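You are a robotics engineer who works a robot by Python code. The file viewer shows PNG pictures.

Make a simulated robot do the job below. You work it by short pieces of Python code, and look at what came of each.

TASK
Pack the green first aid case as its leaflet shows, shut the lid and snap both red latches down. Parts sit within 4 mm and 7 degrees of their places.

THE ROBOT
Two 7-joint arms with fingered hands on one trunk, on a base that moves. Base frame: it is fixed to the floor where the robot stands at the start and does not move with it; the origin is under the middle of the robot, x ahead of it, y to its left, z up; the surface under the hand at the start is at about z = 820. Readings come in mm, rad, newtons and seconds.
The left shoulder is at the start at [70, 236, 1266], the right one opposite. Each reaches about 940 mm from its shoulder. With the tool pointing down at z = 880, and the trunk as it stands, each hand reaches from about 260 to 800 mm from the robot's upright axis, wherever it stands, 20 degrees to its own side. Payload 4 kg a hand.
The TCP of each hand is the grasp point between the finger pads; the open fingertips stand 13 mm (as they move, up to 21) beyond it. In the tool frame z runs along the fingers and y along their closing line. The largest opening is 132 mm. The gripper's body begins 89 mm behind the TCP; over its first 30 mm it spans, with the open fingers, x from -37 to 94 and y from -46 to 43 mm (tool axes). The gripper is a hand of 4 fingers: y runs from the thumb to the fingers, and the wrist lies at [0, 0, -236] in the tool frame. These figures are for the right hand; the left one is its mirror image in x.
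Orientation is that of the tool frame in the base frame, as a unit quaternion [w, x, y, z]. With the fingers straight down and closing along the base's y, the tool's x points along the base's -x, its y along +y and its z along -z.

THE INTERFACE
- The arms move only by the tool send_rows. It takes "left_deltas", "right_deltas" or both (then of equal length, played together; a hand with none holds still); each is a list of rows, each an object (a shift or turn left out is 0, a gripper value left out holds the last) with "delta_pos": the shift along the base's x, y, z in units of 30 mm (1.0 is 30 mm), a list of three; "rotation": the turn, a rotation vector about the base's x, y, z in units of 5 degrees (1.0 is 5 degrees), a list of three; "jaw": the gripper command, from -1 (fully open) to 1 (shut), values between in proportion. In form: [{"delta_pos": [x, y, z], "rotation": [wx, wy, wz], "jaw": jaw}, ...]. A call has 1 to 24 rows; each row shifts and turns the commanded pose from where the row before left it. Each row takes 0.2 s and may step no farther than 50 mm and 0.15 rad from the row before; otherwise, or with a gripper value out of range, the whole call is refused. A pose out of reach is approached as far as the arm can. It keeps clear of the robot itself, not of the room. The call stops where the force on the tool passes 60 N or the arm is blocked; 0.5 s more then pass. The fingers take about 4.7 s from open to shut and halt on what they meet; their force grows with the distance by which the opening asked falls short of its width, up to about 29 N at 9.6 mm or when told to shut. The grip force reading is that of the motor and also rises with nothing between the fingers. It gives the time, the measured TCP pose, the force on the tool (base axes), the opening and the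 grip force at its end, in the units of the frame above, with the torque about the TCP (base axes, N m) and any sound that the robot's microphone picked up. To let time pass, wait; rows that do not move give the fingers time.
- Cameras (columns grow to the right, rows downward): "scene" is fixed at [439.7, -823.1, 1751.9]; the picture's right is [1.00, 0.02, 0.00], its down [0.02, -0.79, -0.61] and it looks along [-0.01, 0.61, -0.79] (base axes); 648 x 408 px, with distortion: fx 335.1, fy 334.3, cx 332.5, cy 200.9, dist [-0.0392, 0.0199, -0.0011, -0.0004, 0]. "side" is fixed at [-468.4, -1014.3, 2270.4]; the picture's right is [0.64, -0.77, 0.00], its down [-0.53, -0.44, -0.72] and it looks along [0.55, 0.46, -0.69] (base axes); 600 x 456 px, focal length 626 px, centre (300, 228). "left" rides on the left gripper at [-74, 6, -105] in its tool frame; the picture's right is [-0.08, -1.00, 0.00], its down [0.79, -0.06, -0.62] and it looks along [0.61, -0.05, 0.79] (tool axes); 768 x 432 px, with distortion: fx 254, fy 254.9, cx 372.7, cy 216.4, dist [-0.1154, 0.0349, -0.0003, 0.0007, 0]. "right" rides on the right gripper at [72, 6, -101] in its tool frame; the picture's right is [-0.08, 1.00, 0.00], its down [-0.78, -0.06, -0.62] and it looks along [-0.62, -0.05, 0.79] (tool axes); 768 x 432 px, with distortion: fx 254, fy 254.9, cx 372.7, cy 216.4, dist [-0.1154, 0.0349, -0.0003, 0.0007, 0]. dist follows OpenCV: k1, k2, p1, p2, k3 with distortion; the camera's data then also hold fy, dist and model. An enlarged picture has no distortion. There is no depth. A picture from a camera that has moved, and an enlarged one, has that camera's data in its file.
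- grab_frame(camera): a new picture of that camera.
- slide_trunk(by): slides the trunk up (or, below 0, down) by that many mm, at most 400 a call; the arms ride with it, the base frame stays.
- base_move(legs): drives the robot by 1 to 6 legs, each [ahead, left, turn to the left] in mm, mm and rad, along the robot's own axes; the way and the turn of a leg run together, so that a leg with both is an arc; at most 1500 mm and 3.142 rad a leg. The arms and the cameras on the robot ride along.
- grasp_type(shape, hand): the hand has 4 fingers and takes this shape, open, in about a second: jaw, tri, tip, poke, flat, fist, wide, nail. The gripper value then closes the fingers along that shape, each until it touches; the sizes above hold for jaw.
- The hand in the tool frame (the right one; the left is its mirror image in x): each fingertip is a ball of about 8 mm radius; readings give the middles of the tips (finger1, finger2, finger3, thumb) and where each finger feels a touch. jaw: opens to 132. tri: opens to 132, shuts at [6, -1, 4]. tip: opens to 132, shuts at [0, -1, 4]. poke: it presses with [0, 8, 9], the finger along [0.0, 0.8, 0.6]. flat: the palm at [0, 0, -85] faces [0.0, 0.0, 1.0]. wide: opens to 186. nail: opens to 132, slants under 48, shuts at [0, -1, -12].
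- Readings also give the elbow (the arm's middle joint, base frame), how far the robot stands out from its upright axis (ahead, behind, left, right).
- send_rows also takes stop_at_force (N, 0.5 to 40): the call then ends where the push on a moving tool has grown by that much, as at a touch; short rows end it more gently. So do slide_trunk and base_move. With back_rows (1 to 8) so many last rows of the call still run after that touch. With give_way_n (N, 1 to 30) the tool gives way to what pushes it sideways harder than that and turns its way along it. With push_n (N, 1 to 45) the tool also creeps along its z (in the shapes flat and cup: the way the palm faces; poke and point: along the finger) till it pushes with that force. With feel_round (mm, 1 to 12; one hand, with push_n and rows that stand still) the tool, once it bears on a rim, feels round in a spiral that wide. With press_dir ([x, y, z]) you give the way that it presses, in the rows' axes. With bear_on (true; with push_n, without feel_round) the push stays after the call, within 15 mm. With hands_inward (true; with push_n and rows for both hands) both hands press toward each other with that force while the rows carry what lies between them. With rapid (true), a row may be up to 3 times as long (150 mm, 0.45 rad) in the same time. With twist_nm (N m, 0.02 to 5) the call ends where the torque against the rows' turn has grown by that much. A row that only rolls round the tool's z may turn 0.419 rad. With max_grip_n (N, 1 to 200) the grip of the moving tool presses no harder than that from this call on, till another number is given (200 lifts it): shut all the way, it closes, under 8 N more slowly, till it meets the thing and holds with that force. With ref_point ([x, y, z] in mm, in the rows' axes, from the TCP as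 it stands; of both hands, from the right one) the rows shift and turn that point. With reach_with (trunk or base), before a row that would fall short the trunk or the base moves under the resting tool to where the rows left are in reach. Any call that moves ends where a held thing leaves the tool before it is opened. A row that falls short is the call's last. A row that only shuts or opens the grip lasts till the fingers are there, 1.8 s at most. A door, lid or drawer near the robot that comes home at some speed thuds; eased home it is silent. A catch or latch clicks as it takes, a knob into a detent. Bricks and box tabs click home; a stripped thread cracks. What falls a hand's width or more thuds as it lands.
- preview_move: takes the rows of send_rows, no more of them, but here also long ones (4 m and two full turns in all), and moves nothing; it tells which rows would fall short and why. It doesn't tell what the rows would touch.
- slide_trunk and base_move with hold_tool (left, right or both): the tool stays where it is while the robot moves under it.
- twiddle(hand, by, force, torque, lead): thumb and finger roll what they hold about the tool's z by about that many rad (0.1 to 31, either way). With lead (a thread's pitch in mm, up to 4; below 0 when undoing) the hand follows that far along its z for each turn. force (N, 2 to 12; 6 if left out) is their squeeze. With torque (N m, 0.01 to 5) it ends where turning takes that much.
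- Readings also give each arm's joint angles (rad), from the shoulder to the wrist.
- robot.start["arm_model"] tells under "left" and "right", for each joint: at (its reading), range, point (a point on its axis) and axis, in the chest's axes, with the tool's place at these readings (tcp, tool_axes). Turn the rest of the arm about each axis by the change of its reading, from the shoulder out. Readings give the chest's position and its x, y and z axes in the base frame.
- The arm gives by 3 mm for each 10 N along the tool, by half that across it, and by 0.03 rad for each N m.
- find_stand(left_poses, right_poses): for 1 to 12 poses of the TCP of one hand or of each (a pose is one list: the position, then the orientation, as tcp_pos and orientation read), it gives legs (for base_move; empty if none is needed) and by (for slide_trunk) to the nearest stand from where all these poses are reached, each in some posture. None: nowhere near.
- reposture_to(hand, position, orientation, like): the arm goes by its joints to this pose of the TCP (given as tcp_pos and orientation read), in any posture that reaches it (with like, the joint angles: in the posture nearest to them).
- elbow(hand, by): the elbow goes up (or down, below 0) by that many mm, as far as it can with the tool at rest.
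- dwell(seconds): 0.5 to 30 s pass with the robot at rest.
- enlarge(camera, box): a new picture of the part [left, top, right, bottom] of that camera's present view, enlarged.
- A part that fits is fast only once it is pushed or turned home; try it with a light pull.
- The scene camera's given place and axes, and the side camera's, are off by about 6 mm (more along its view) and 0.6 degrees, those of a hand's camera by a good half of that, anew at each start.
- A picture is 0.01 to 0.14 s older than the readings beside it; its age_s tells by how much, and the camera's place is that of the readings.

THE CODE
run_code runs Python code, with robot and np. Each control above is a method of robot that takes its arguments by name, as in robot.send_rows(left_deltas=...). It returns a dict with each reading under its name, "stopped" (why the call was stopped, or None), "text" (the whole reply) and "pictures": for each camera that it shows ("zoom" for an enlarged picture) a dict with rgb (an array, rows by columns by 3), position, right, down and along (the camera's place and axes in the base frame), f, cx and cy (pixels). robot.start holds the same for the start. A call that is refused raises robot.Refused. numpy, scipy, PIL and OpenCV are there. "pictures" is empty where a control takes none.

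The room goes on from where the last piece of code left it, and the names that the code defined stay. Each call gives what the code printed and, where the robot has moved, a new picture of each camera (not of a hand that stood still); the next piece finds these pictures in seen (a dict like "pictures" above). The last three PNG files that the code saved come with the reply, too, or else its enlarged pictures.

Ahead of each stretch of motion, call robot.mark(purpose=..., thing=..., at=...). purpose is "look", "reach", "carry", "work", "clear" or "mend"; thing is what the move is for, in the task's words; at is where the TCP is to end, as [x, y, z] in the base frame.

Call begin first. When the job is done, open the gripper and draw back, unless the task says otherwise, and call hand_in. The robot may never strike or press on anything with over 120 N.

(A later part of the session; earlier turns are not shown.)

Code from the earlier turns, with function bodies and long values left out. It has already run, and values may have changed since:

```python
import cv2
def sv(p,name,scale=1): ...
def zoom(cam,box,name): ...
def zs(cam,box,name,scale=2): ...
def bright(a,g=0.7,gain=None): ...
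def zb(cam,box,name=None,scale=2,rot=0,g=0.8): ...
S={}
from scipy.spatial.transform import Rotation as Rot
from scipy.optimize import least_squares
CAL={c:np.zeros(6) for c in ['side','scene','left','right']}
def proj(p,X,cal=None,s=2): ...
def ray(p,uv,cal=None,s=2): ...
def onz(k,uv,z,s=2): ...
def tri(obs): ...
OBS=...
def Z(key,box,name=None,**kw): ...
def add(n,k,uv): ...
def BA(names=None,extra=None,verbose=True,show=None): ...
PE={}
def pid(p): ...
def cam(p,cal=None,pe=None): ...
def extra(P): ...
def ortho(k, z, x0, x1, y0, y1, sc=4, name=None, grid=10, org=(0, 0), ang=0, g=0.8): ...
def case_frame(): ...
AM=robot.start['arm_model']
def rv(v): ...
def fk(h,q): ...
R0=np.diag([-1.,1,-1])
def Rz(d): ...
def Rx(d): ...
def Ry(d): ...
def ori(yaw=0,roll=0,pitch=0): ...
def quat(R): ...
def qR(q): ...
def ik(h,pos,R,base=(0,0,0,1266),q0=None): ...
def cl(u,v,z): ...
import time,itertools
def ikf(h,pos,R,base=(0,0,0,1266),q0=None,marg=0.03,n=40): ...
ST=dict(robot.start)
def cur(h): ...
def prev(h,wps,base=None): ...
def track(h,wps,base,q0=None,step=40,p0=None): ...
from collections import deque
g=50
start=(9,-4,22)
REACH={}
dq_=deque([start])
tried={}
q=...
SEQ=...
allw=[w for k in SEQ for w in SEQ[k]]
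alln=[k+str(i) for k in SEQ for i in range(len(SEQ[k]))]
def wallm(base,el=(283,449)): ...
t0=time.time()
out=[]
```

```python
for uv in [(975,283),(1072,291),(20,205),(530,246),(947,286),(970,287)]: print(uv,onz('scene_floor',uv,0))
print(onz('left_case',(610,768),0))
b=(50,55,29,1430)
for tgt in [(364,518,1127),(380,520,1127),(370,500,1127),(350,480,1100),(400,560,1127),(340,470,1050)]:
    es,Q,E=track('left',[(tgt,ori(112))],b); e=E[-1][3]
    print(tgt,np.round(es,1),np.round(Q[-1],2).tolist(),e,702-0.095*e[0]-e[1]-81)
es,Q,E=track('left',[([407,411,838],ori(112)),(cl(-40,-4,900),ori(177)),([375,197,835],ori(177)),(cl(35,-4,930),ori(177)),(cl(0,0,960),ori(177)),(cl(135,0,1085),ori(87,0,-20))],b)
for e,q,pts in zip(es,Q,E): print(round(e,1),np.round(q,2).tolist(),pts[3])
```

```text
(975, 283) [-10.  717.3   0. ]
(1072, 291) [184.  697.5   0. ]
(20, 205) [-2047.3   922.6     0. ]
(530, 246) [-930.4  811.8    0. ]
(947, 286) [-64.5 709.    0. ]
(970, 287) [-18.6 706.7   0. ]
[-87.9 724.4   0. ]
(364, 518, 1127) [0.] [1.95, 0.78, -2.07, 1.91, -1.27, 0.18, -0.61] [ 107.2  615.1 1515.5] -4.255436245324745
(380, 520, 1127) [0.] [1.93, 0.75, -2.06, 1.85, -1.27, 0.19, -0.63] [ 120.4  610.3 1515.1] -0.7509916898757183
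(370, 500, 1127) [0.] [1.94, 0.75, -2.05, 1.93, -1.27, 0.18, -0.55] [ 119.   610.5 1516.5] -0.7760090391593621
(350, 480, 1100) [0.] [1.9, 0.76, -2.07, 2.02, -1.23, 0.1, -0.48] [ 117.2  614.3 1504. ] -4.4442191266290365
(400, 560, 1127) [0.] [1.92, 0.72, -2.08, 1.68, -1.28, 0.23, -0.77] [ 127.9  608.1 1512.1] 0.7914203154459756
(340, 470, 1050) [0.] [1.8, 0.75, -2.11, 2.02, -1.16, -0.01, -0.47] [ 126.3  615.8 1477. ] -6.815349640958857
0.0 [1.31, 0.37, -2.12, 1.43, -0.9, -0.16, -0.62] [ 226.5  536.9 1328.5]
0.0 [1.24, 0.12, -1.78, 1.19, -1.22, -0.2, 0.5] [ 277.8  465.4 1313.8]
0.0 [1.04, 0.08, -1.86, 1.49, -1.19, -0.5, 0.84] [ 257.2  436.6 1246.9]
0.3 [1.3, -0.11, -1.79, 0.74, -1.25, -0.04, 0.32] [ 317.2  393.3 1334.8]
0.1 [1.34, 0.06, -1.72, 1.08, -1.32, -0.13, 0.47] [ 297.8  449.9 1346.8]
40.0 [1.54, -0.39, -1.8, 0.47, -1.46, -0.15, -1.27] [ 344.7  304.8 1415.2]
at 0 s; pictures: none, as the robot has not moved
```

```python
from scipy.ndimage import gaussian_filter1d
def jw(op): return float(np.clip(1-op/66,-1,1))
def upd(r):
    for k,v in r.items():
        if k not in('pictures',): ST[k]=v
    return r
def eul(R):
    a=Rot.from_matrix(R@R0.T).as_euler('ZXY',degrees=True); return np.round(a,2).tolist()
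def rep(h,r=None):
    p,R=cur(h)
    print(h,'t',ST['time'],'stop',ST['stopped'],p,'yaw/roll/pitch',eul(R),'F',ST[h+'_force'],'M',ST[h+'_moment'],'open',ST[h+'_opening'],'grip',ST[h+'_finger_force'])
    print('   tips',ST[h+'_fingertips'],'q',ST[h+'_joint angles'])
    for l in ST['text'].split('\n'):
        if any(w in l for w in('sound','touch','heard','short','mean','click','thud','stopped')): print('   >',l)
def plan(h,wps,v=40,w=0.12,sm=0,ease=True):
    # wps: (pos,R or None[,opening]); corners are rounded over about sm mm
    p,R=cur(h);Ps=[p];Rs=[R];L=[0];Js=[None];j=None
    for wp in wps:
        p2=np.array(wp[0],float);R2=R if wp[1] is None else wp[1]
        if len(wp)>2 and wp[2] is not None: j=wp[2]
        dr=Rot.from_matrix(R2@R.T).as_rotvec(); l=max(np.linalg.norm(p2-p),np.linalg.norm(dr)/w*v,0.01)
        n=max(1,int(np.ceil(l)))
        for i in range(1,n+1): Ps.append(p+(p2-p)*i/n);Rs.append(rv(dr*i/n)@R);L.append(L[-1]+l/n);Js.append(j)
        p,R=p2,R2
    Ps=np.array(Ps);L=np.array(L)
    if sm and len(Ps)>5:
        k=min(len(Ps)-1,int(4*sm)); ext=np.vstack([2*Ps[0]-Ps[k:0:-1],Ps,2*Ps[-1]-Ps[-2:-k-2:-1]])
        Ps2=gaussian_filter1d(ext,sm,axis=0)[k:k+len(Ps)];Ps2[0]=Ps[0];Ps2[-1]=Ps[-1];Ps=Ps2
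    n=int(np.ceil(L[-1]/v))
    wt=np.ones(n)
    if ease and n>=2:
        n=int(np.ceil(L[-1]/v+1.1)); wt=np.ones(n); wt[0]=0.5; wt[-1]=0.4
    s=np.concatenate([[0],np.cumsum(wt)/wt.sum()*L[-1]])
    rows=[];pp=Ps[0];RR=Rs[0];pts=[]
    for si in s[1:]:
        f=np.interp(si,L,np.arange(len(L)));i=min(int(f),len(L)-2);a=f-i
        pn=Ps[i]*(1-a)+Ps[i+1]*a;Rn=rv(Rot.from_matrix(Rs[i+1]@Rs[i].T).as_rotvec()*a)@Rs[i]
        row={'delta_pos':((pn-pp)/30).tolist(),'rotation':(np.degrees(Rot.from_matrix(Rn@RR.T).as_rotvec())/5).tolist()}
        if Js[i+1] is not None: row['jaw']=jw(Js[i+1])
        rows.append(row);pp,RR=pn,Rn;pts.append(pn)
    plan.pts=np.array(pts)
    return rows
def go(h,wps,v=40,w=0.12,sm=0,check=True,other=None,quiet=False,still=0,**kw):
    rows=plan(h,wps,v,w,sm)+[{} for _ in range(still)]
    o='left' if h=='right' else 'right'
    for i in range(0,len(rows),24):
        a={h+'_deltas':rows[i:i+24]}
        if other: a[o+'_deltas']=(list(other)+[{}]*60)[i:i+len(rows[i:i+24])]
        if check:
            t=robot.preview_move(**a)['text']
            if 'every row is in reach' not in t: print('NOT SENT',t);return None
        r=upd(robot.send_rows(**a,**kw))
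        if r['stopped']: break
    if not quiet: print(len(rows),'rows');rep(h)
    return r
robot.mark(purpose='reach',thing='blue eye wash bottle',at=[407,-339,917])
r=go('right',[([407,-339,975],ori(-15),60)],v=22)
print(r['text'])
```

```text
11 rows
right t 3.4 stop None [ 404.2 -338.3  976.4] yaw/roll/pitch [-15.06, 0.0, 0.0] F [0.4, -0.1, 0.0] M [-0.01, 0.0, -0.02] open 59.3 grip 0.1
   tips [[22.7, 38.4, 4.9], [-0.3, 38.1, 4.6], [-22.3, 37.8, 5.6], [0.0, -39.1, 4.2]] q [2.231, 1.147, -2.274, 2.236, -1.346, 0.141, 1.274]
time: 3.4
left_tcp_pos: [499.1, 253.5, 1127.2]
left_orientation: [-0.001, 0.001, 1.0, 0.001]
left_force: [0.1, 0.6, -0.5]
left_moment: [-0.01, 0.0, -0.01]
left_opening: 131.8
left_finger_force: 0.0
left_shape: jaw
left_fingertips: [[-22.9, 73.3, 4.9], [0.2, 73.2, 4.9], [22.8, 74.0, 5.0], [-0.1, -76.1, 4.0]]
left_joint angles: [2.323, 0.738, -2.065, 1.871, -1.463, 0.524, -2.119]
left_elbow: [280.8, 448.7, 1441.2]
right_tcp_pos: [404.2, -338.3, 976.4]
right_orientation: [0.0, 0.131, 0.991, 0.0]
right_force: [0.4, -0.1, 0.0]
right_moment: [-0.01, 0.0, -0.02]
right_opening: 59.3
right_finger_force: 0.1
right_shape: jaw
right_fingertips: [[22.7, 38.4, 4.9], [-0.3, 38.1, 4.6], [-22.3, 37.8, 5.6], [0.0, -39.1, 4.2]]
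right_joint angles: [2.231, 1.147, -2.274, 2.236, -1.346, 0.141, 1.274]
right_elbow: [210.9, -539.6, 1351.9]
right joints allow a turn about the tool's z of: [1.745, -4.189]
trunk travel left (down, up): [-746.0, 194.0]
robot x, y, heading: [-1.7, -0.6, 0.003]
stands out: [600.0, 288.0, 529.0, 622.0]
chest position: [3.6, -0.6, 1264.9]
chest axes: [[1.0, 0.0, -0.003], [0.0, 1.0, 0.0004], [0.003, -0.0004, 1.0]]
at 3 s; pictures: scene, right, side
```

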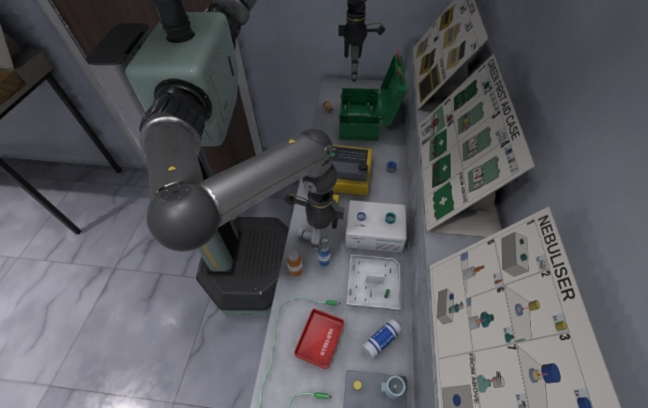

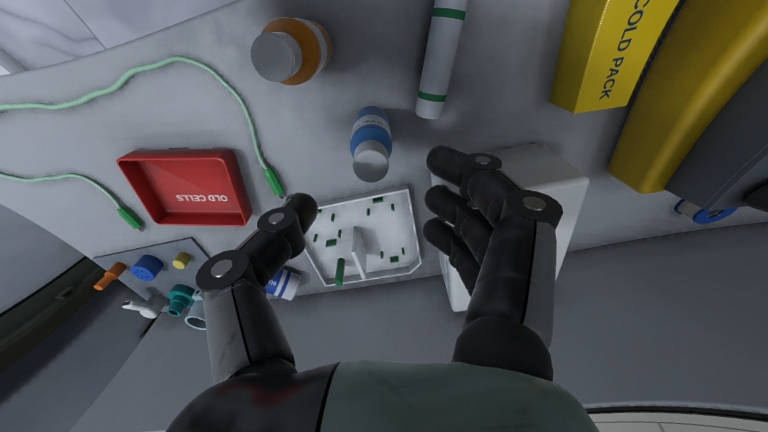

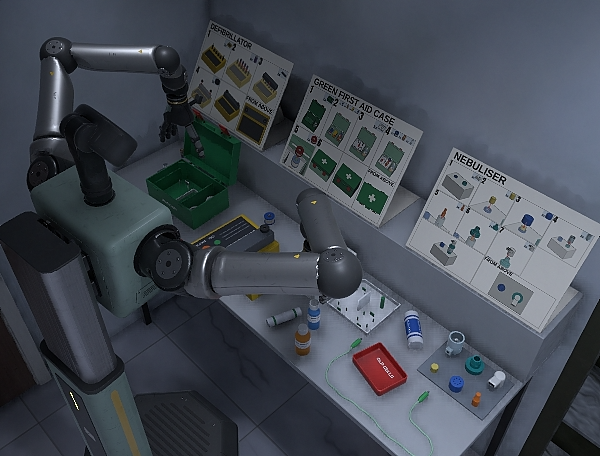

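```python
def Z(key,box,name=None,**kw):
    c=key.split('_')[0]
    p=zb(c,box,name,**kw);p['cam']=c;S[key]=p
    p['st']={h:cur(h) for h in('left','right')};p['tips']={h:np.array(ST[h+'_fingertips']) for h in('left','right')}
    return p
Z('right_1a',[230,0,560,190],'z1.png')
Z('right_1b',[270,175,470,290],'z2.png')
Z('right_1c',[180,0,768,340],'z3.png',g=0.55)
```

```text
at 3 s; pictures: z1.png, z2.png, z3.png
```

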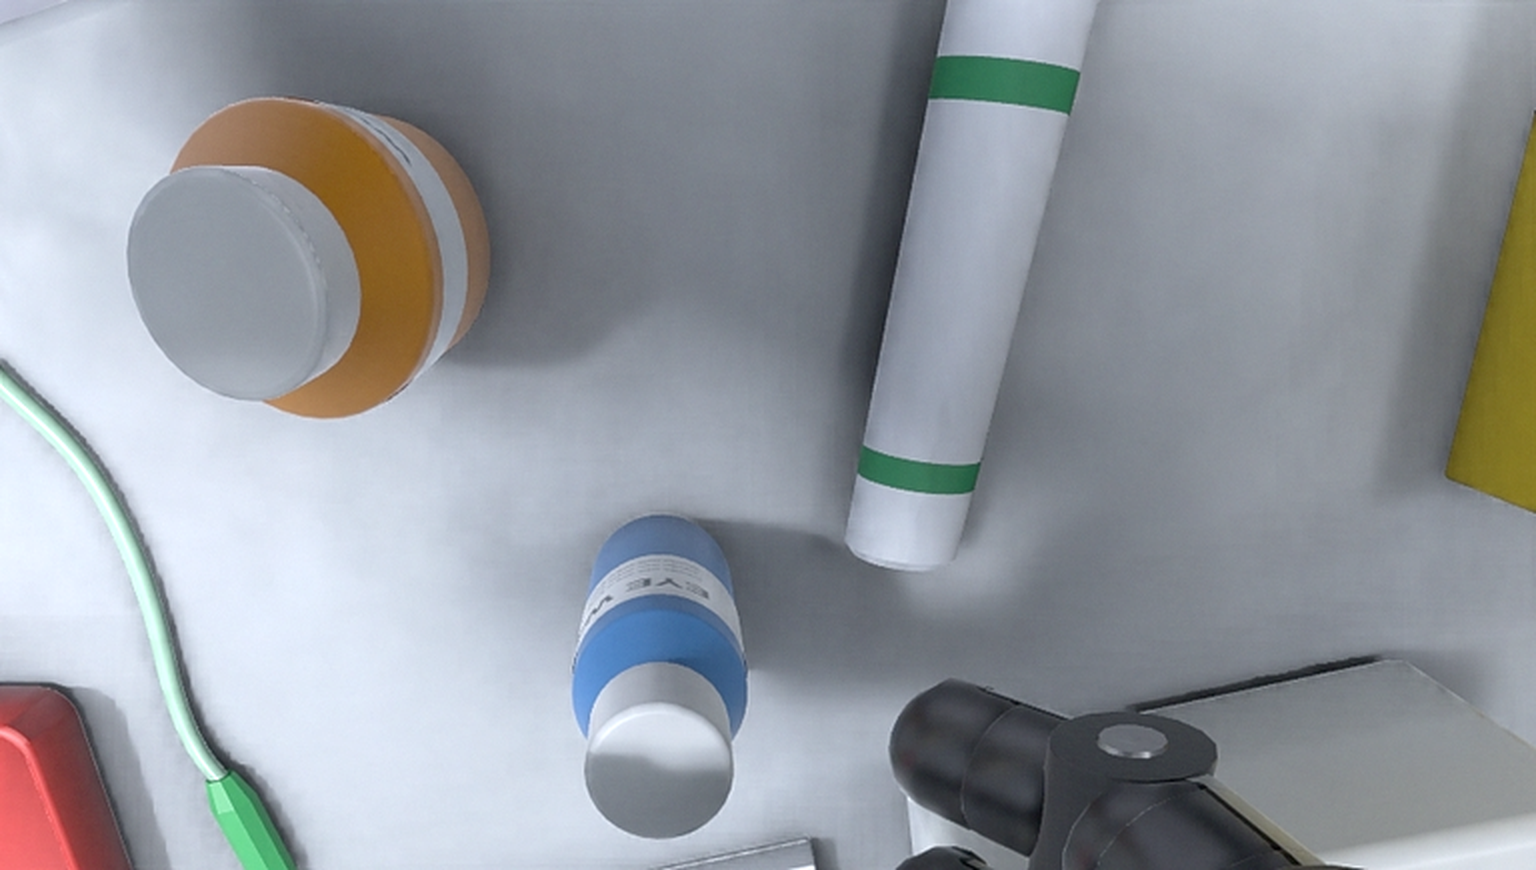

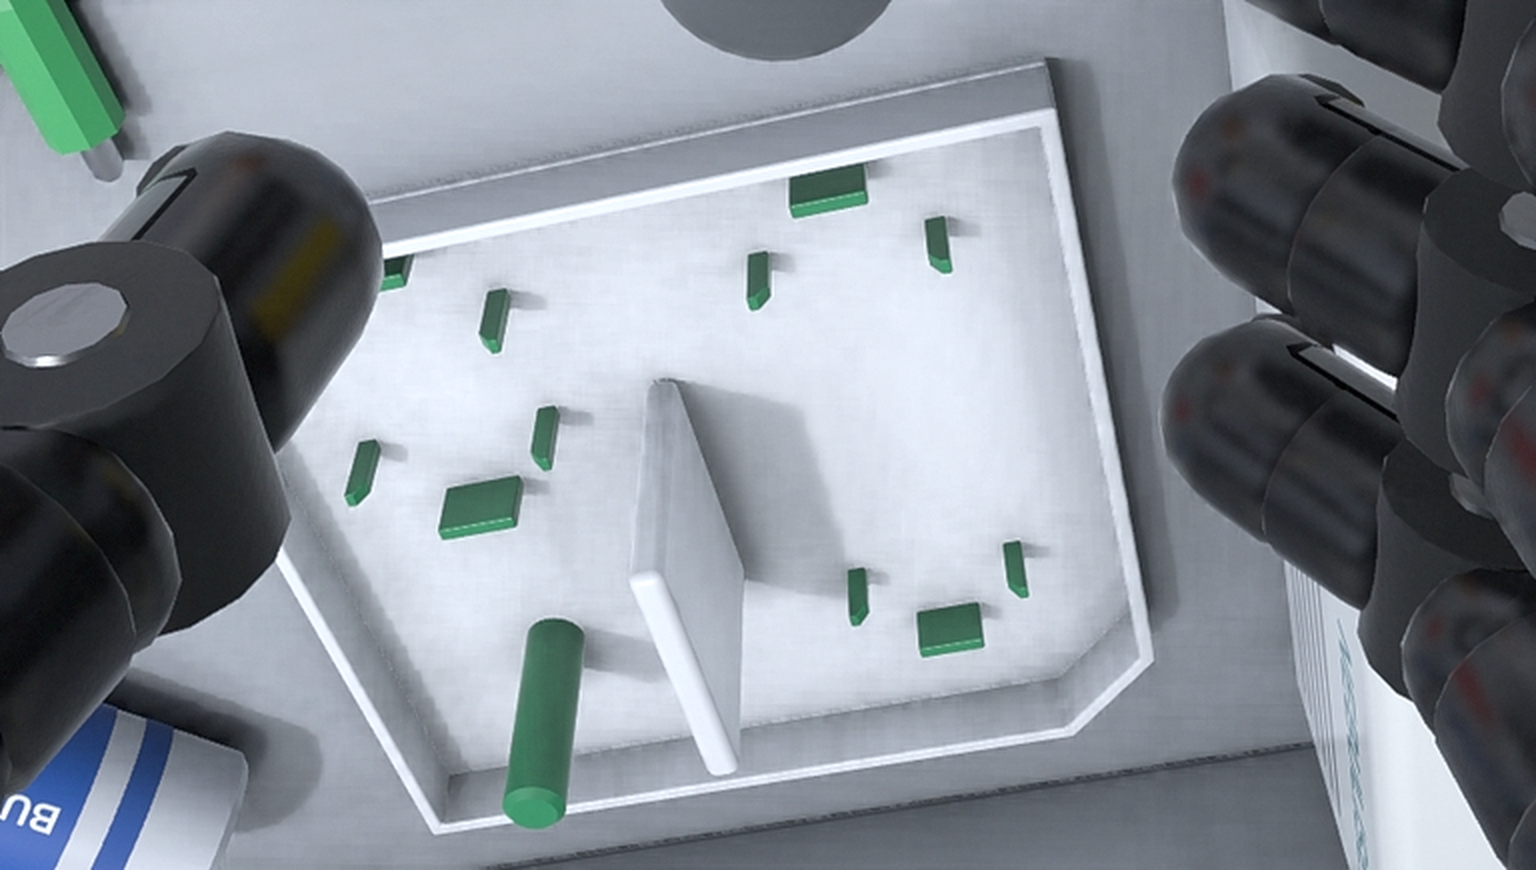

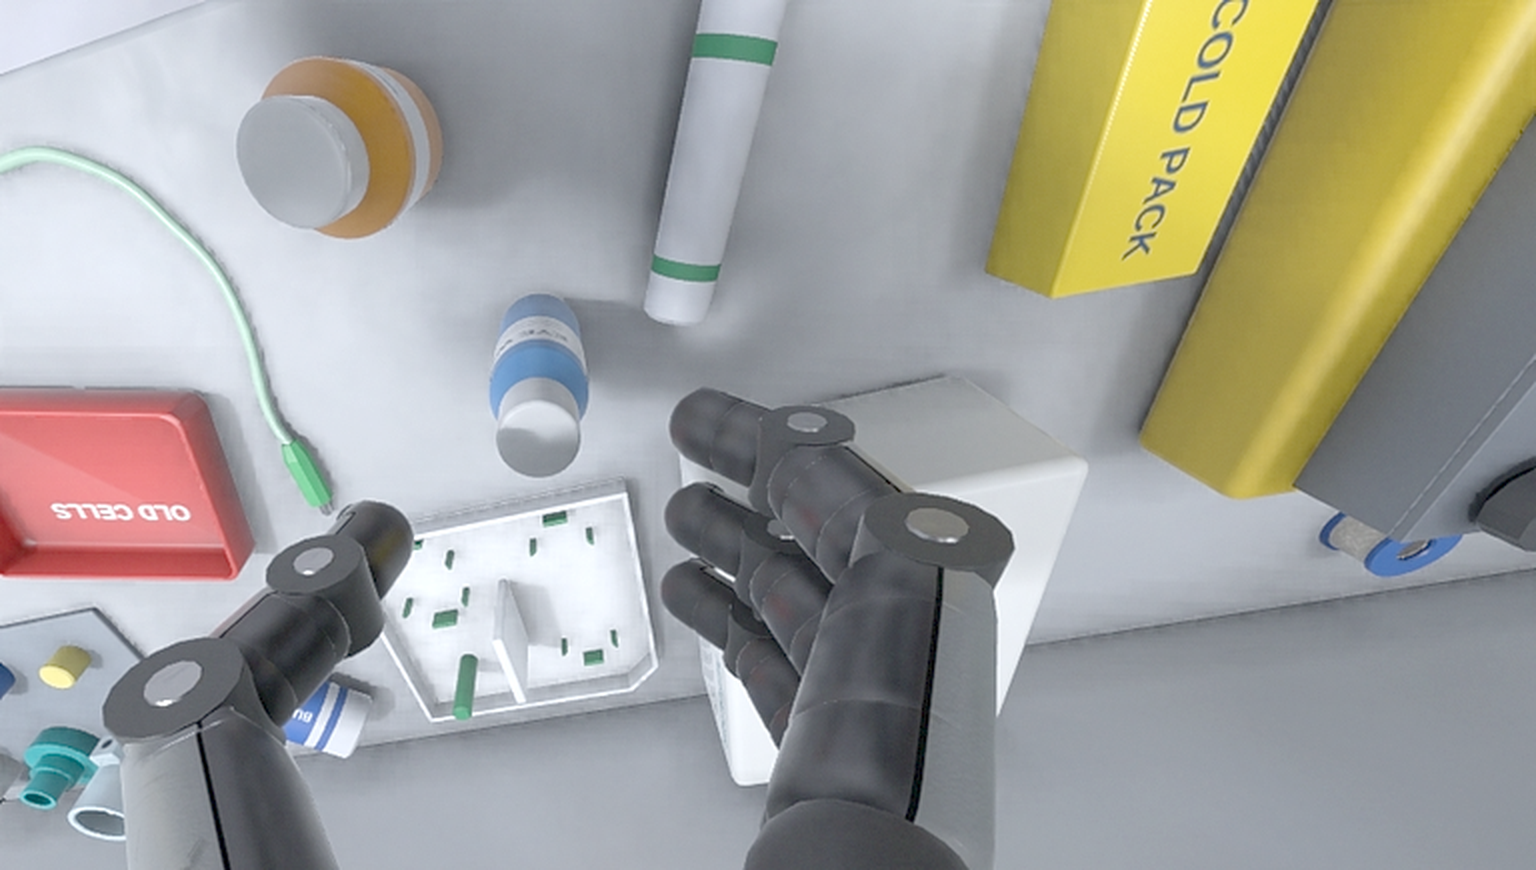

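```python
Z('scene_case2',[315,50,420,145],'z1.png')
Z('side_tape',[235,135,335,240],'z2.png')
Z('scene_hand1',[280,190,360,275],'z3.png',g=0.6)
```

```text
at 3 s; pictures: z1.png, z2.png, z3.png
```

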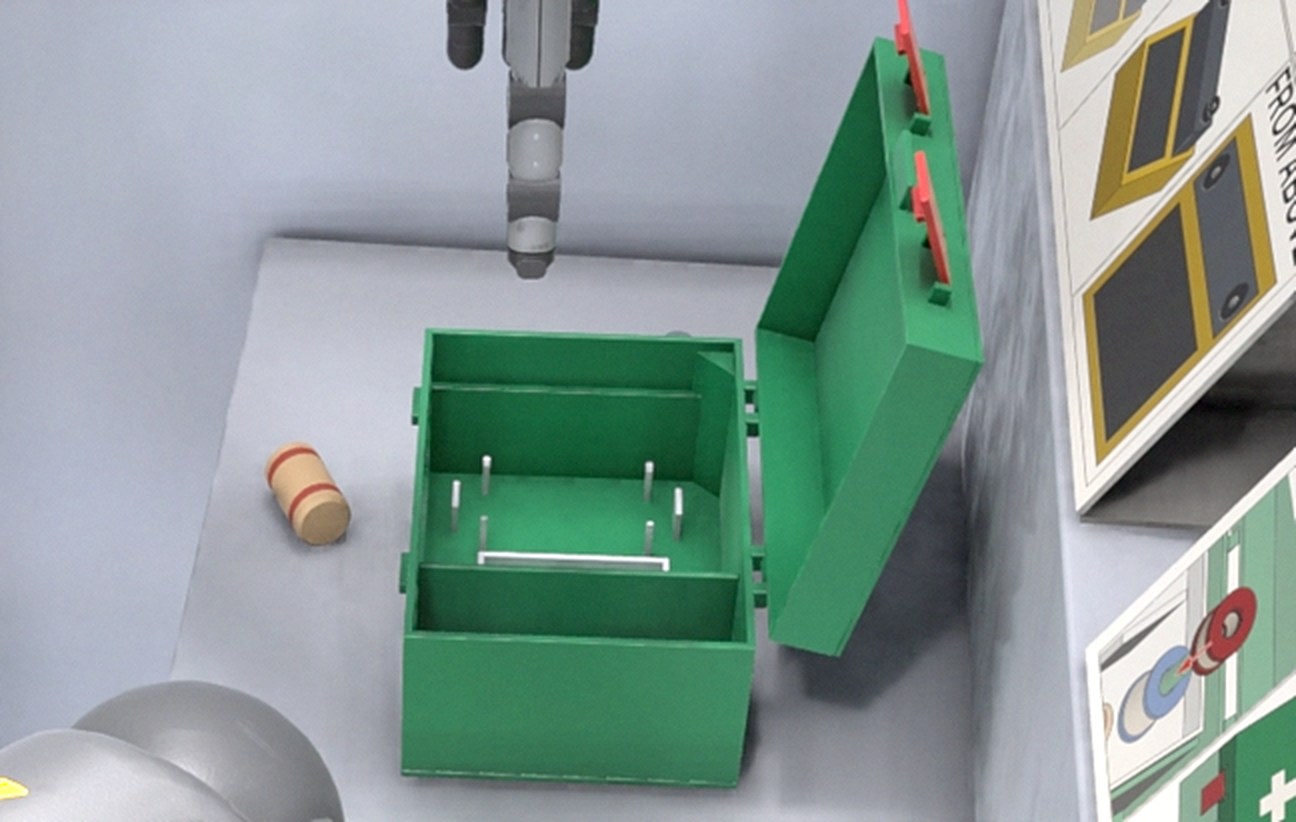

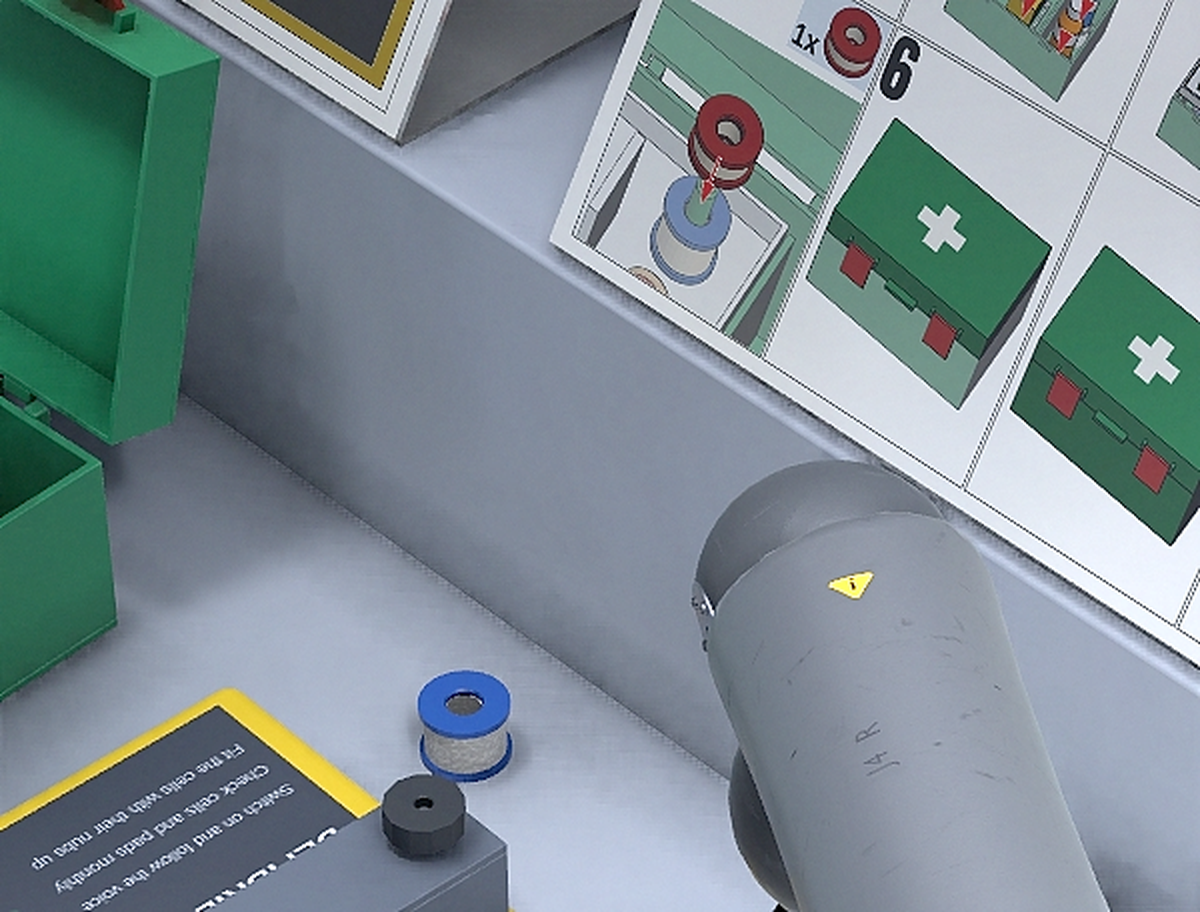

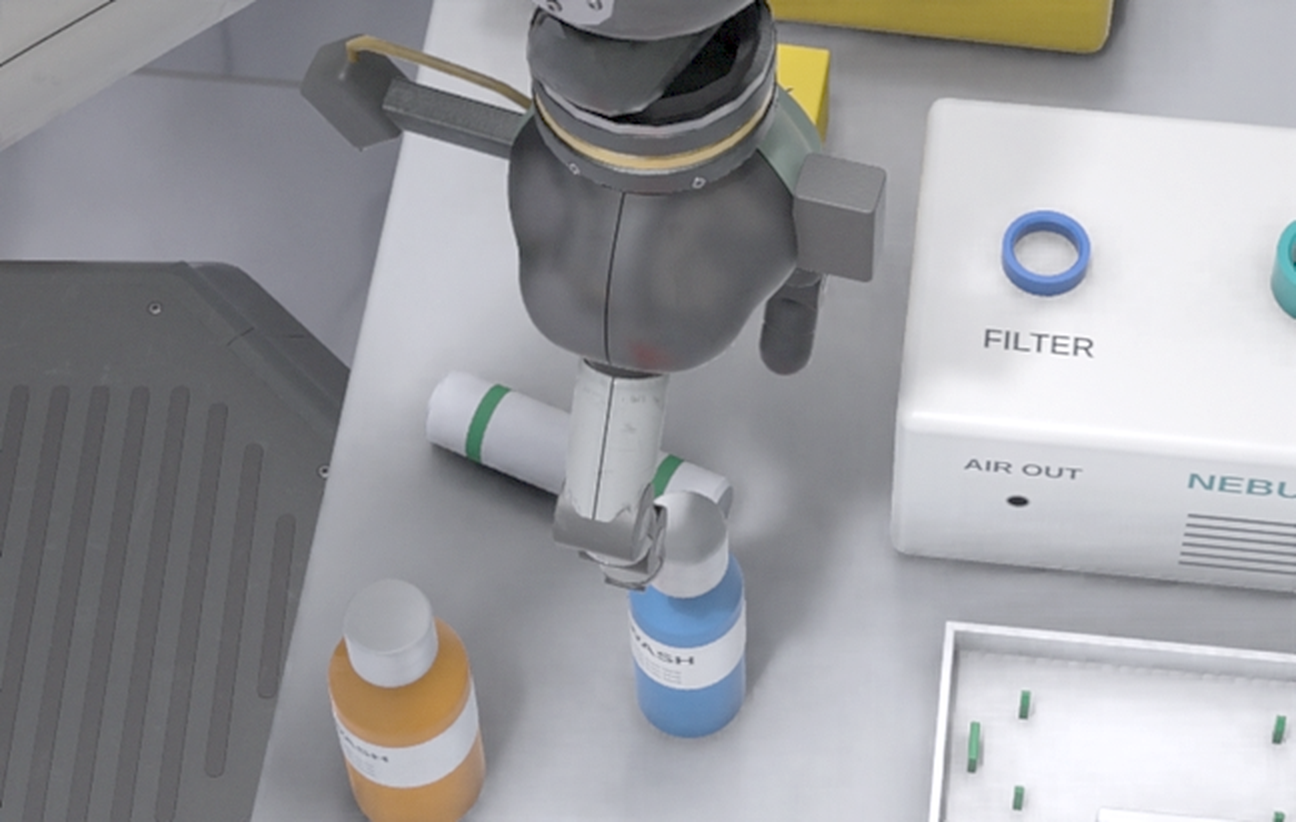

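```python
for n,uv in {'bluecap':(659,769),'orangecap':(229,286)}.items(): add(n,'right_1a',uv)
for n,uv in {'T_FL':(1055,109),'T_FLb':(1047,57),'T_BL1':(1153,660),'T_BL2':(1072,735),'T_BR':(436,834),'T_peg':(533,811)}.items(): add(n,'right_1b',uv)
for n,uv in {'CP_BR':(1053,298),'CP_BL':(1195,273),'CP_BRb':(985,271)}.items(): add(n,'right_1c',uv)
for n,uv in {'C_FL':(426,328),'C_FR':(404,638),'C_FRb':(402,776)}.items(): add(n,'scene_case2',uv)
add('bluetape','side_tape',(464,702));add('bluetape','scene_case',(807,729))
OBS['pinBL']={'side_case':(449,509),'left_case':(416,35),'right_case':(1452,315),'scene_case2':(649,463)}
OBS['pinBR']={'side_case':(514,553),'left_case':(600,66),'right_case':(1358,319),'scene_case2':(650,523)}
OBS['pinFL']={'left_case':(476,388),'scene_case2':(486,458)}
OBS['pinFR']={'left_case':(631,410),'scene_case2':(483,518)}
OBS['frBL']={'side_case':(553,572),'left_case':(667,31),'right_case':(1297,328),'scene_case2':(669,558)}
OBS['frFL']={'left_case':(689,419),'scene_case2':(479,551)}
OBS['stopF']={'left_case':(564,447),'scene_case2':(456,494)}
OBS['stopB']={'side_case':(506,522),'scene_case2':(679,501),'right_case':(1373,338)}
del OBS['L_FR']['right_case'],OBS['L_FRt']['right_case']
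t0=time.time();P=BA(extra=extra);print(time.time()-t0)
def totool(k,uv,x,h=None):
    p=S[k];h=h or p['cam'];t,R=p['st'][h];o,d=ray(p,uv);o=R.T@(o-t);d=R.T@d;return o+d*(x-o[0])/d[0]
print('f1 dip',totool('right_1c',(807,422),33),'pip',totool('right_1c',(936,524),34))
print('th dip',totool('right_1c',(313,562),10.5),'pip',totool('right_1c',(173,682),11.5))
def sphere_outline(p,c,r):
    o,_=cam(p);d=c-o;D=np.linalg.norm(d);d/=D;a=np.cross(d,[1,0.1,0]);a/=np.linalg.norm(a);b=np.cross(d,a)
    t=np.linspace(0,2*np.pi,40)[:,None];return c-d*r*r/D+r*np.sqrt(1-(r/D)**2)*(np.cos(t)*a+np.sin(t)*b)
def circ(c,r,ax=(0,0,1)):
    ax=np.array(ax,float);ax/=np.linalg.norm(ax);a=np.cross(ax,[0.3,1,0.2]);a/=np.linalg.norm(a);b=np.cross(ax,a)
    t=np.linspace(0,2*np.pi,50)[:,None];return np.array(c,float)+r*(np.cos(t)*a+np.sin(t)*b)
def overlay(k,curves,name,g=0.7,crop=None):
    p=S[k];im=cv2.resize(bright(p['rgb'],g),None,fx=2,fy=2,interpolation=cv2.INTER_CUBIC)
    for c in curves:
        uv=proj(p,np.array(c,float))-0.5
        cv2.polylines(im,[np.round(uv*8).astype(np.int32)],False,(255,0,255),1,cv2.LINE_AA,3)
    if crop: im=im[crop[1]:crop[3],crop[0]:crop[2]]
    if name: sv(im,name)
    return im
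def tipcurves(k,h):
    p=S[k];t,R=p['st'][h];return [sphere_outline(p,t+R@x,8.3) for x in p['tips'][h]]
overlay('right_1b',tipcurves('right_1b','right'),'z1.png');
overlay('scene_case2',tipcurves('scene_case2','left'),'z2.png',crop=(300,0,800,350));
```

```text
side [2.9 4.  4.2] [0.01, 0.1, -0.29]
scene [-2.7 -2.6  5.2] [-0.2, 0.39, 0.55]
left [ 0.1 -0.1 11.6] [0.02, 0.09, 0.17]
right [  0.1   1.7 -11.4] [0.48, 0.22, -0.08]
C_FL [465.5 448.3 906. ] res [0.8, 0.3, 0.4]
C_FR [453.7 209.  905.9] res [0.7, 0.2, 0.4, 0.1]
C_BR [612.3 202.9 906.3] res [0.7, 0.3, 0.7]
C_BL [623.5 440.7 905.8] res [0.3, 0.4]
C_FRb [454.2 210.6 822.2] res [0.4, 0.4, 0.6]
C_BRb [613.4 203.5 821.5] res [0.7, 0.6, 0.3]
T_FL [ 488.9 -323.1  837.2] res [0.5, 0.5, 0.3, 0.4]
T_FR [ 473.4 -479.8  837.4] res [0.0, 0.3, 0.3]
T_BR [ 621.6 -494.1  837.4] res [0.3, 0.3, 0.3, 0.4]
T_BL1 [ 618.2 -336.2  837.6] res [0.1, 0.1, 0.5, 0.3]
T_BL2 [ 635.5 -356.6  837.2] res [0.1, 0.3, 0.4, 0.6]
T_peg [ 586.5 -451.9  867.1] res [0.1, 0.4, 0.0, 0.3]
bluecap [ 407.2 -340.   923.7] res [0.3, 0.3, 0.2, 0.3, 0.4]
orangecap [ 322.9 -369.8  923.3] res [0.2, 0.0, 0.3, 0.2]
CP_FL [365.9 -97.9 861.5] res [0.1, 0.3, 0.2]
CP_FR [ 358.9 -143.6  861.5] res [0.3, 0.3, 0.4, 0.3]
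CP_BR [ 444.9 -156.8  861.4] res [0.8, 0.9, 0.4, 0.1, 0.3]
CP_BL [ 452.  -110.6  861.4] res [0.2, 0.4, 0.3, 0.2]
redtape [374.4 196.7 834.4] res [0.3, 0.3]
nebring [ 518.9 -233.2  916.1] res [0.8, 0.6, 0.2]
shock [385.8  70.  879.2] res [0.1, 0.1]
on [427.5  65.6 879.9] res [0.2, 0.2, 0.1]
L_BR [618.7 202.4 910.9] res [0.4, 0.2, 0.8]
L_BRt [649.5 198.9 905.3] res [0.6, 0.8, 0.3]
L_FR [ 656.3  201.8 1063. ] res [0.4, 0.4]
L_FRt [ 686.6  197.9 1059.7] res [1.4, 1.1]
T_FRb [ 473.4 -479.8  822. ] res [0.1, 0.1, 0.2]
T_FLb [ 488.8 -323.2  821.4] res [0.4, 0.1, 0.5]
CP_FRb [ 358.6 -144.6  821.8] res [0.2, 0.2]
CP_BRb [ 444.2 -157.5  821.5] res [0.2, 0.3, 0.2]
fin_F [ 530.  -405.8  874.8] res [0.2, 0.1, 0.3]
fin_B [ 580.6 -410.5  873.7] res [0.4, 0.4]
bluetape [649.7  49.4 845.5] res [0.4, 0.4]
pinBL [581.3 418.7 847.5] res [0.2, 0.5, 0.3, 0.2]
pinBR [579.4 370.3 847. ] res [0.2, 0.4, 0.6, 0.3]
pinFL [497.9 422.3 847.5] res [0.3, 0.4]
pinFR [495.2 374.7 846.2] res [0.2, 0.2]
frBL [588.2 353.7 838.3] res [0.3, 0.2, 0.3, 0.3]
frFL [492.8 358.3 838.7] res [0.1, 0.2]
stopF [481.9 399.5 842.3] res [0.0, 0.0]
stopB [595.7 394.9 842.4] res [0.5, 0.2, 0.3]
1.3236973285675049
f1 dip [ 33.   46.8 -21.2] pip [ 34.   51.1 -52.6]
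th dip [ 10.5 -42.8 -21.4] pip [ 11.5 -55.  -51.4]
at 3 s; pictures: z1.png, z2.png
```

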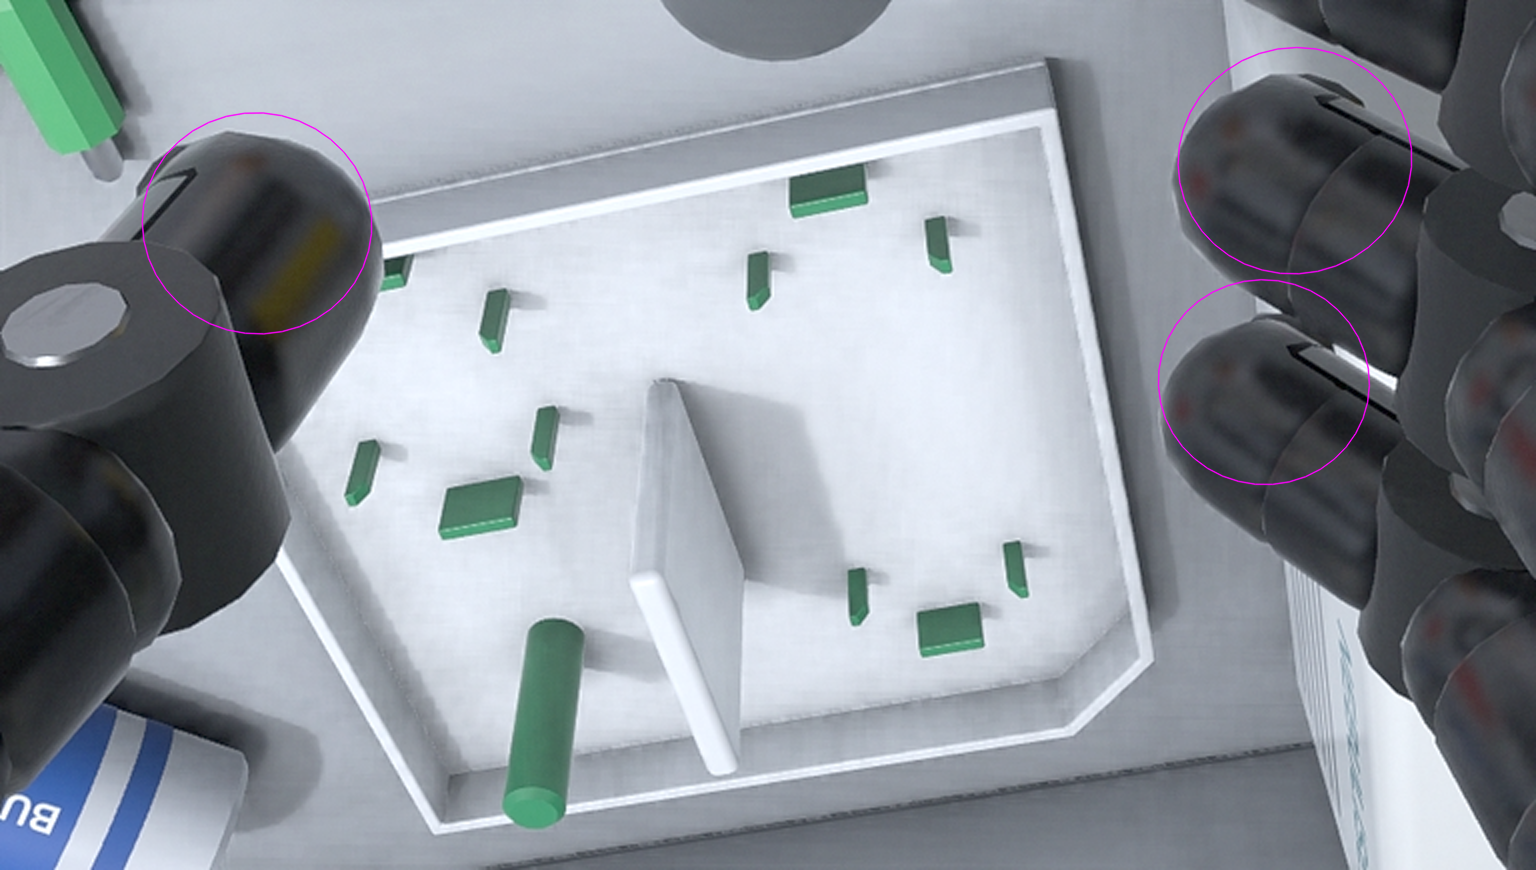

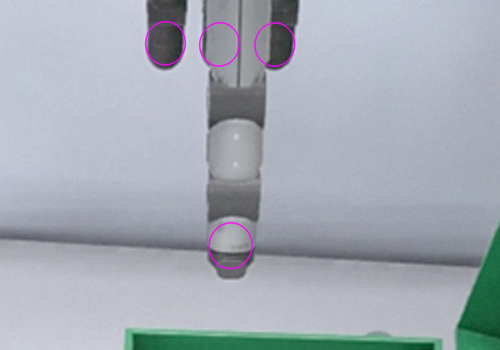

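```python
KN=[]  # (picture, pixel, hand, point in the tool frame)
KN+=[('right_1b',(1285,185),'right',(0,38.1,4.8)),('right_1b',(1262,418),'right',(-22.6,37.9,5.2)),('right_1b',(272,240),'right',(0,-39.1,4.1)),
     ('right_1a',(958,747),'right',(22.7,38.2,5.0)),('scene_case2',(465,49),'left',(22.8,73.8,5)),('scene_case2',(577,49),'left',(-22.8,73.5,5))]
def BA(names=None,extra=extra,verbose=True,show=None):
    names=names or [n for n in OBS if len(OBS[n])>1]
    cams=list(CAL); nc=6*len(cams)
    keys={k for n in names for k in OBS[n]}
    poses=sorted({pid(S[k]) for k in keys if S[k]['cam'] in('left','right')})
    for q in poses: PE.setdefault(q,np.zeros(6))
    npz=6*len(poses)
    x0=np.concatenate([CAL[c] for c in cams]+[PE[q] for q in poses]+[tri(OBS[n]) for n in names])
    def unp(x):
        return ({c:x[6*i:6*i+6] for i,c in enumerate(cams)},{q:x[nc+6*i:nc+6*i+6] for i,q in enumerate(poses)},
                {n:x[nc+npz+3*i:nc+npz+3+3*i] for i,n in enumerate(names)})
    def err(p,c,X,uv):
        q=(X-c[0])@c[1]
        return np.array([q[0]-(uv[0]/2-p['cx'])/p['f']*q[2],q[1]-(uv[1]/2-p['cy'])/p.get('fy',p['f'])*q[2]])
    def res(x,det=False):
        cal,pe,P=unp(x); r=[];D=[]
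        cc={k:cam(S[k],cal,pe) for k in keys}
        for n in names:
            for k,uv in OBS[n].items():
                e=err(S[k],cc[k],P[n],uv); r+=list(e/(0.3 if S[k]['cam'] in('left','right') else 0.5));D.append((n,k,e))
        for k,uv,h,x_ in KN:
            t,R=S[k]['st'][h];own=S[k]['cam']==h
            e=err(S[k],cam(S[k],cal,{} if own else pe),t+R@np.array(x_),uv); r+=list(e/(0.5 if own else 1.0));D.append(('KN',k,e))
        for c in cams:
            sp,sr=(np.array([5,5,15]),0.008) if c in('side','scene') else (np.array([3,3,10]),0.005)
            r+=list(cal[c][:3]/sp)+list(cal[c][3:]/sr)
        for q in poses: r+=list(pe[q][:3]/0.5)+list(pe[q][3:]/0.0015)
        if extra: r+=list(extra(P))
        return D if det else np.array(r)
    o=least_squares(res,x0,loss='soft_l1',f_scale=3,x_scale='jac',max_nfev=30)
    cal,pe,P=unp(o.x)
    for c in cams: CAL[c]=cal[c].copy()
    for q in poses: PE[q]=pe[q].copy()
    if verbose:
        for c in cams: print(c,cal[c][:3],np.round(np.degrees(cal[c][3:]),2).tolist())
        D=res(o.x,True)
        for n in names+['KN']:
            if show is None or any(n.startswith(s) for s in show): print(n,P.get(n),'res',[round(float(np.linalg.norm(e)),1) for m,k,e in D if m==n])
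    return P
P=BA(show=['blue','orange','C_','KN'])
def grip(h,op,n=None,**kw):
    n=n or 1
    r=upd(robot.send_rows(**{h+'_deltas':[{'jaw':jw(op)}]+[{} for _ in range(n-1)]},**kw));rep(h);return r
g=P['bluecap']+np.array([0,0,-6.5])+ori(-15)@np.array([0,0.6,0])
r=go('right',[(g,ori(-15),42)],v=18)
print(g)
Z('right_2',[270,130,500,280],'z1.png',g=0.6);
```

```text
side [ 0.3  3.8 -0.6] [-0.01, 0.13, -0.18]
scene [-4.9 -2.8  3.4] [-0.17, 0.4, 0.67]
left [-1.1  0.9 11.5] [-0.02, -0.02, 0.21]
right [  0.5  -0.2 -13.3] [0.54, 0.16, -0.02]
C_FL [464.4 450.8 906.1] res [0.8, 0.2, 0.4]
C_FR [452.1 210.6 906. ] res [0.9, 0.2, 0.3, 0.1]
C_BR [611.1 204.4 906.2] res [0.8, 0.2, 0.7]
C_BL [622.8 442.8 905.9] res [0.3, 0.4]
C_FRb [452.7 212.8 821.9] res [0.5, 0.2, 0.6]
C_BRb [612.3 205.3 821.3] res [0.9, 0.3, 0.4]
bluecap [ 404.7 -339.2  923.6] res [0.3, 0.3, 0.2, 0.2, 0.4]
orangecap [ 320.2 -369.1  923.1] res [0.3, 0.1, 0.2, 0.2]
bluetape [648.3  50.6 845.2] res [0.4, 0.4]
KN None res [0.4, 1.0, 0.7, 0.3, 1.3, 0.3]
5 rows
right t 4.8 stop None [ 405.8 -338.3  916.9] yaw/roll/pitch [-15.06, -0.13, 0.1] F [0.9, -0.8, 1.1] M [0.0, -0.02, -0.02] open 42.6 grip 0.1
   tips [[23.2, 28.0, 4.7], [-0.1, 29.2, 5.5], [-23.1, 28.6, 4.9], [-0.6, -30.0, 2.6]] q [2.068, 1.122, -2.306, 2.19, -1.225, 0.009, 1.253]
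[ 404.8 -338.6  917.1]
at 5 s; pictures: scene, right, side, z1.png
```

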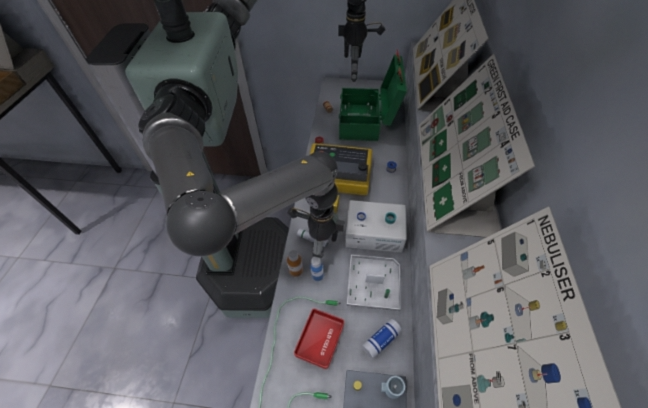

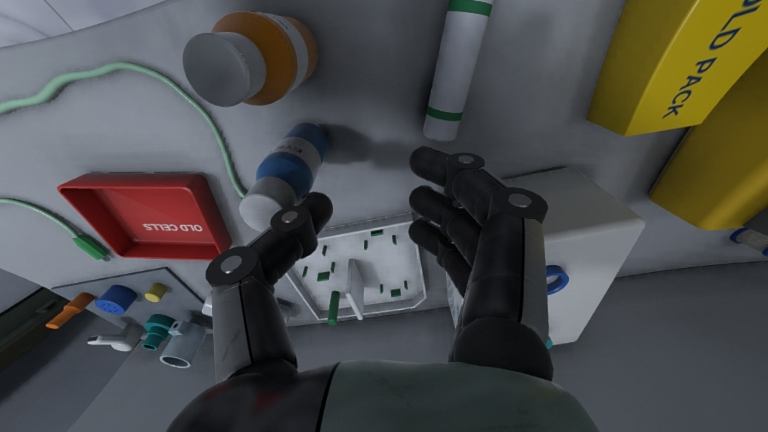

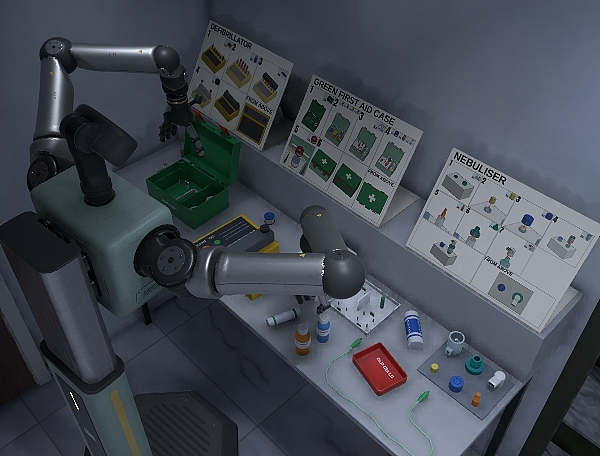

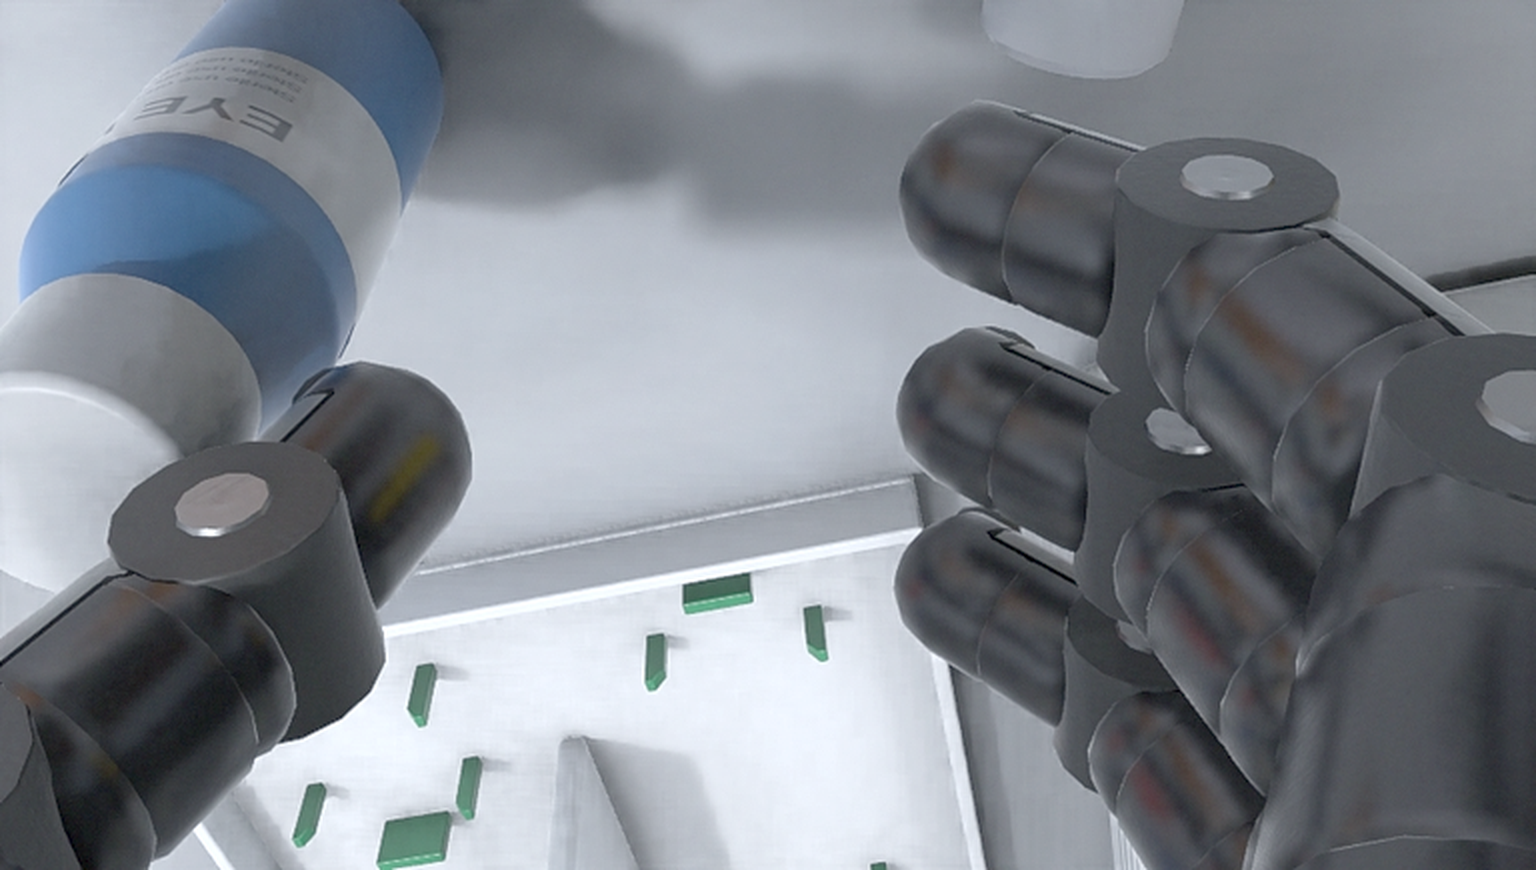

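```python
print(plan.pts); print(r['text'])
Z('right_2b',[150,0,500,250],'z1.png',g=0.6)
Z('scene_2',[275,225,350,290],'z2.png',g=0.7)
Z('side_2',[280,285,355,360],'z3.png',g=0.7);
```

```text
[[ 404.3 -338.3  968.8]
 [ 404.4 -338.4  953.6]
 [ 404.6 -338.5  938.4]
 [ 404.8 -338.6  923.2]
 [ 404.8 -338.6  917.1]]
time: 4.8
left_tcp_pos: [499.0, 253.6, 1127.3]
left_orientation: [-0.001, 0.001, 1.0, 0.001]
left_force: [-0.5, 0.0, 0.5]
left_moment: [0.01, -0.01, -0.06]
left_opening: 131.8
left_finger_force: 0.1
left_shape: jaw
left_fingertips: [[-22.9, 73.3, 4.9], [0.2, 73.2, 4.9], [22.8, 74.0, 5.0], [-0.1, -76.1, 4.0]]
left_joint angles: [2.325, 0.74, -2.065, 1.871, -1.463, 0.524, -2.117]
left_elbow: [280.8, 448.7, 1441.2]
right_tcp_pos: [405.8, -338.3, 916.9]
right_orientation: [-0.001, 0.131, 0.991, -0.001]
right_force: [0.9, -0.8, 1.1]
right_moment: [0.0, -0.02, -0.02]
right_opening: 42.6
right_finger_force: 0.1
right_shape: jaw
right_fingertips: [[23.2, 28.0, 4.7], [-0.1, 29.2, 5.5], [-23.1, 28.6, 4.9], [-0.6, -30.0, 2.6]]
right_joint angles: [2.068, 1.122, -2.306, 2.19, -1.225, 0.009, 1.253]
right_elbow: [233.4, -538.3, 1327.3]
right joints allow a turn about the tool's z of: [1.745, -4.189]
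trunk travel left (down, up): [-746.0, 194.0]
robot x, y, heading: [-1.7, -0.6, 0.003]
stands out: [600.0, 288.0, 529.0, 620.0]
chest position: [3.6, -0.7, 1264.9]
chest axes: [[1.0, 0.0, -0.0031], [0.0, 1.0, 0.0004], [0.0031, -0.0004, 1.0]]
at 5 s; pictures: z1.png, z2.png, z3.png
```

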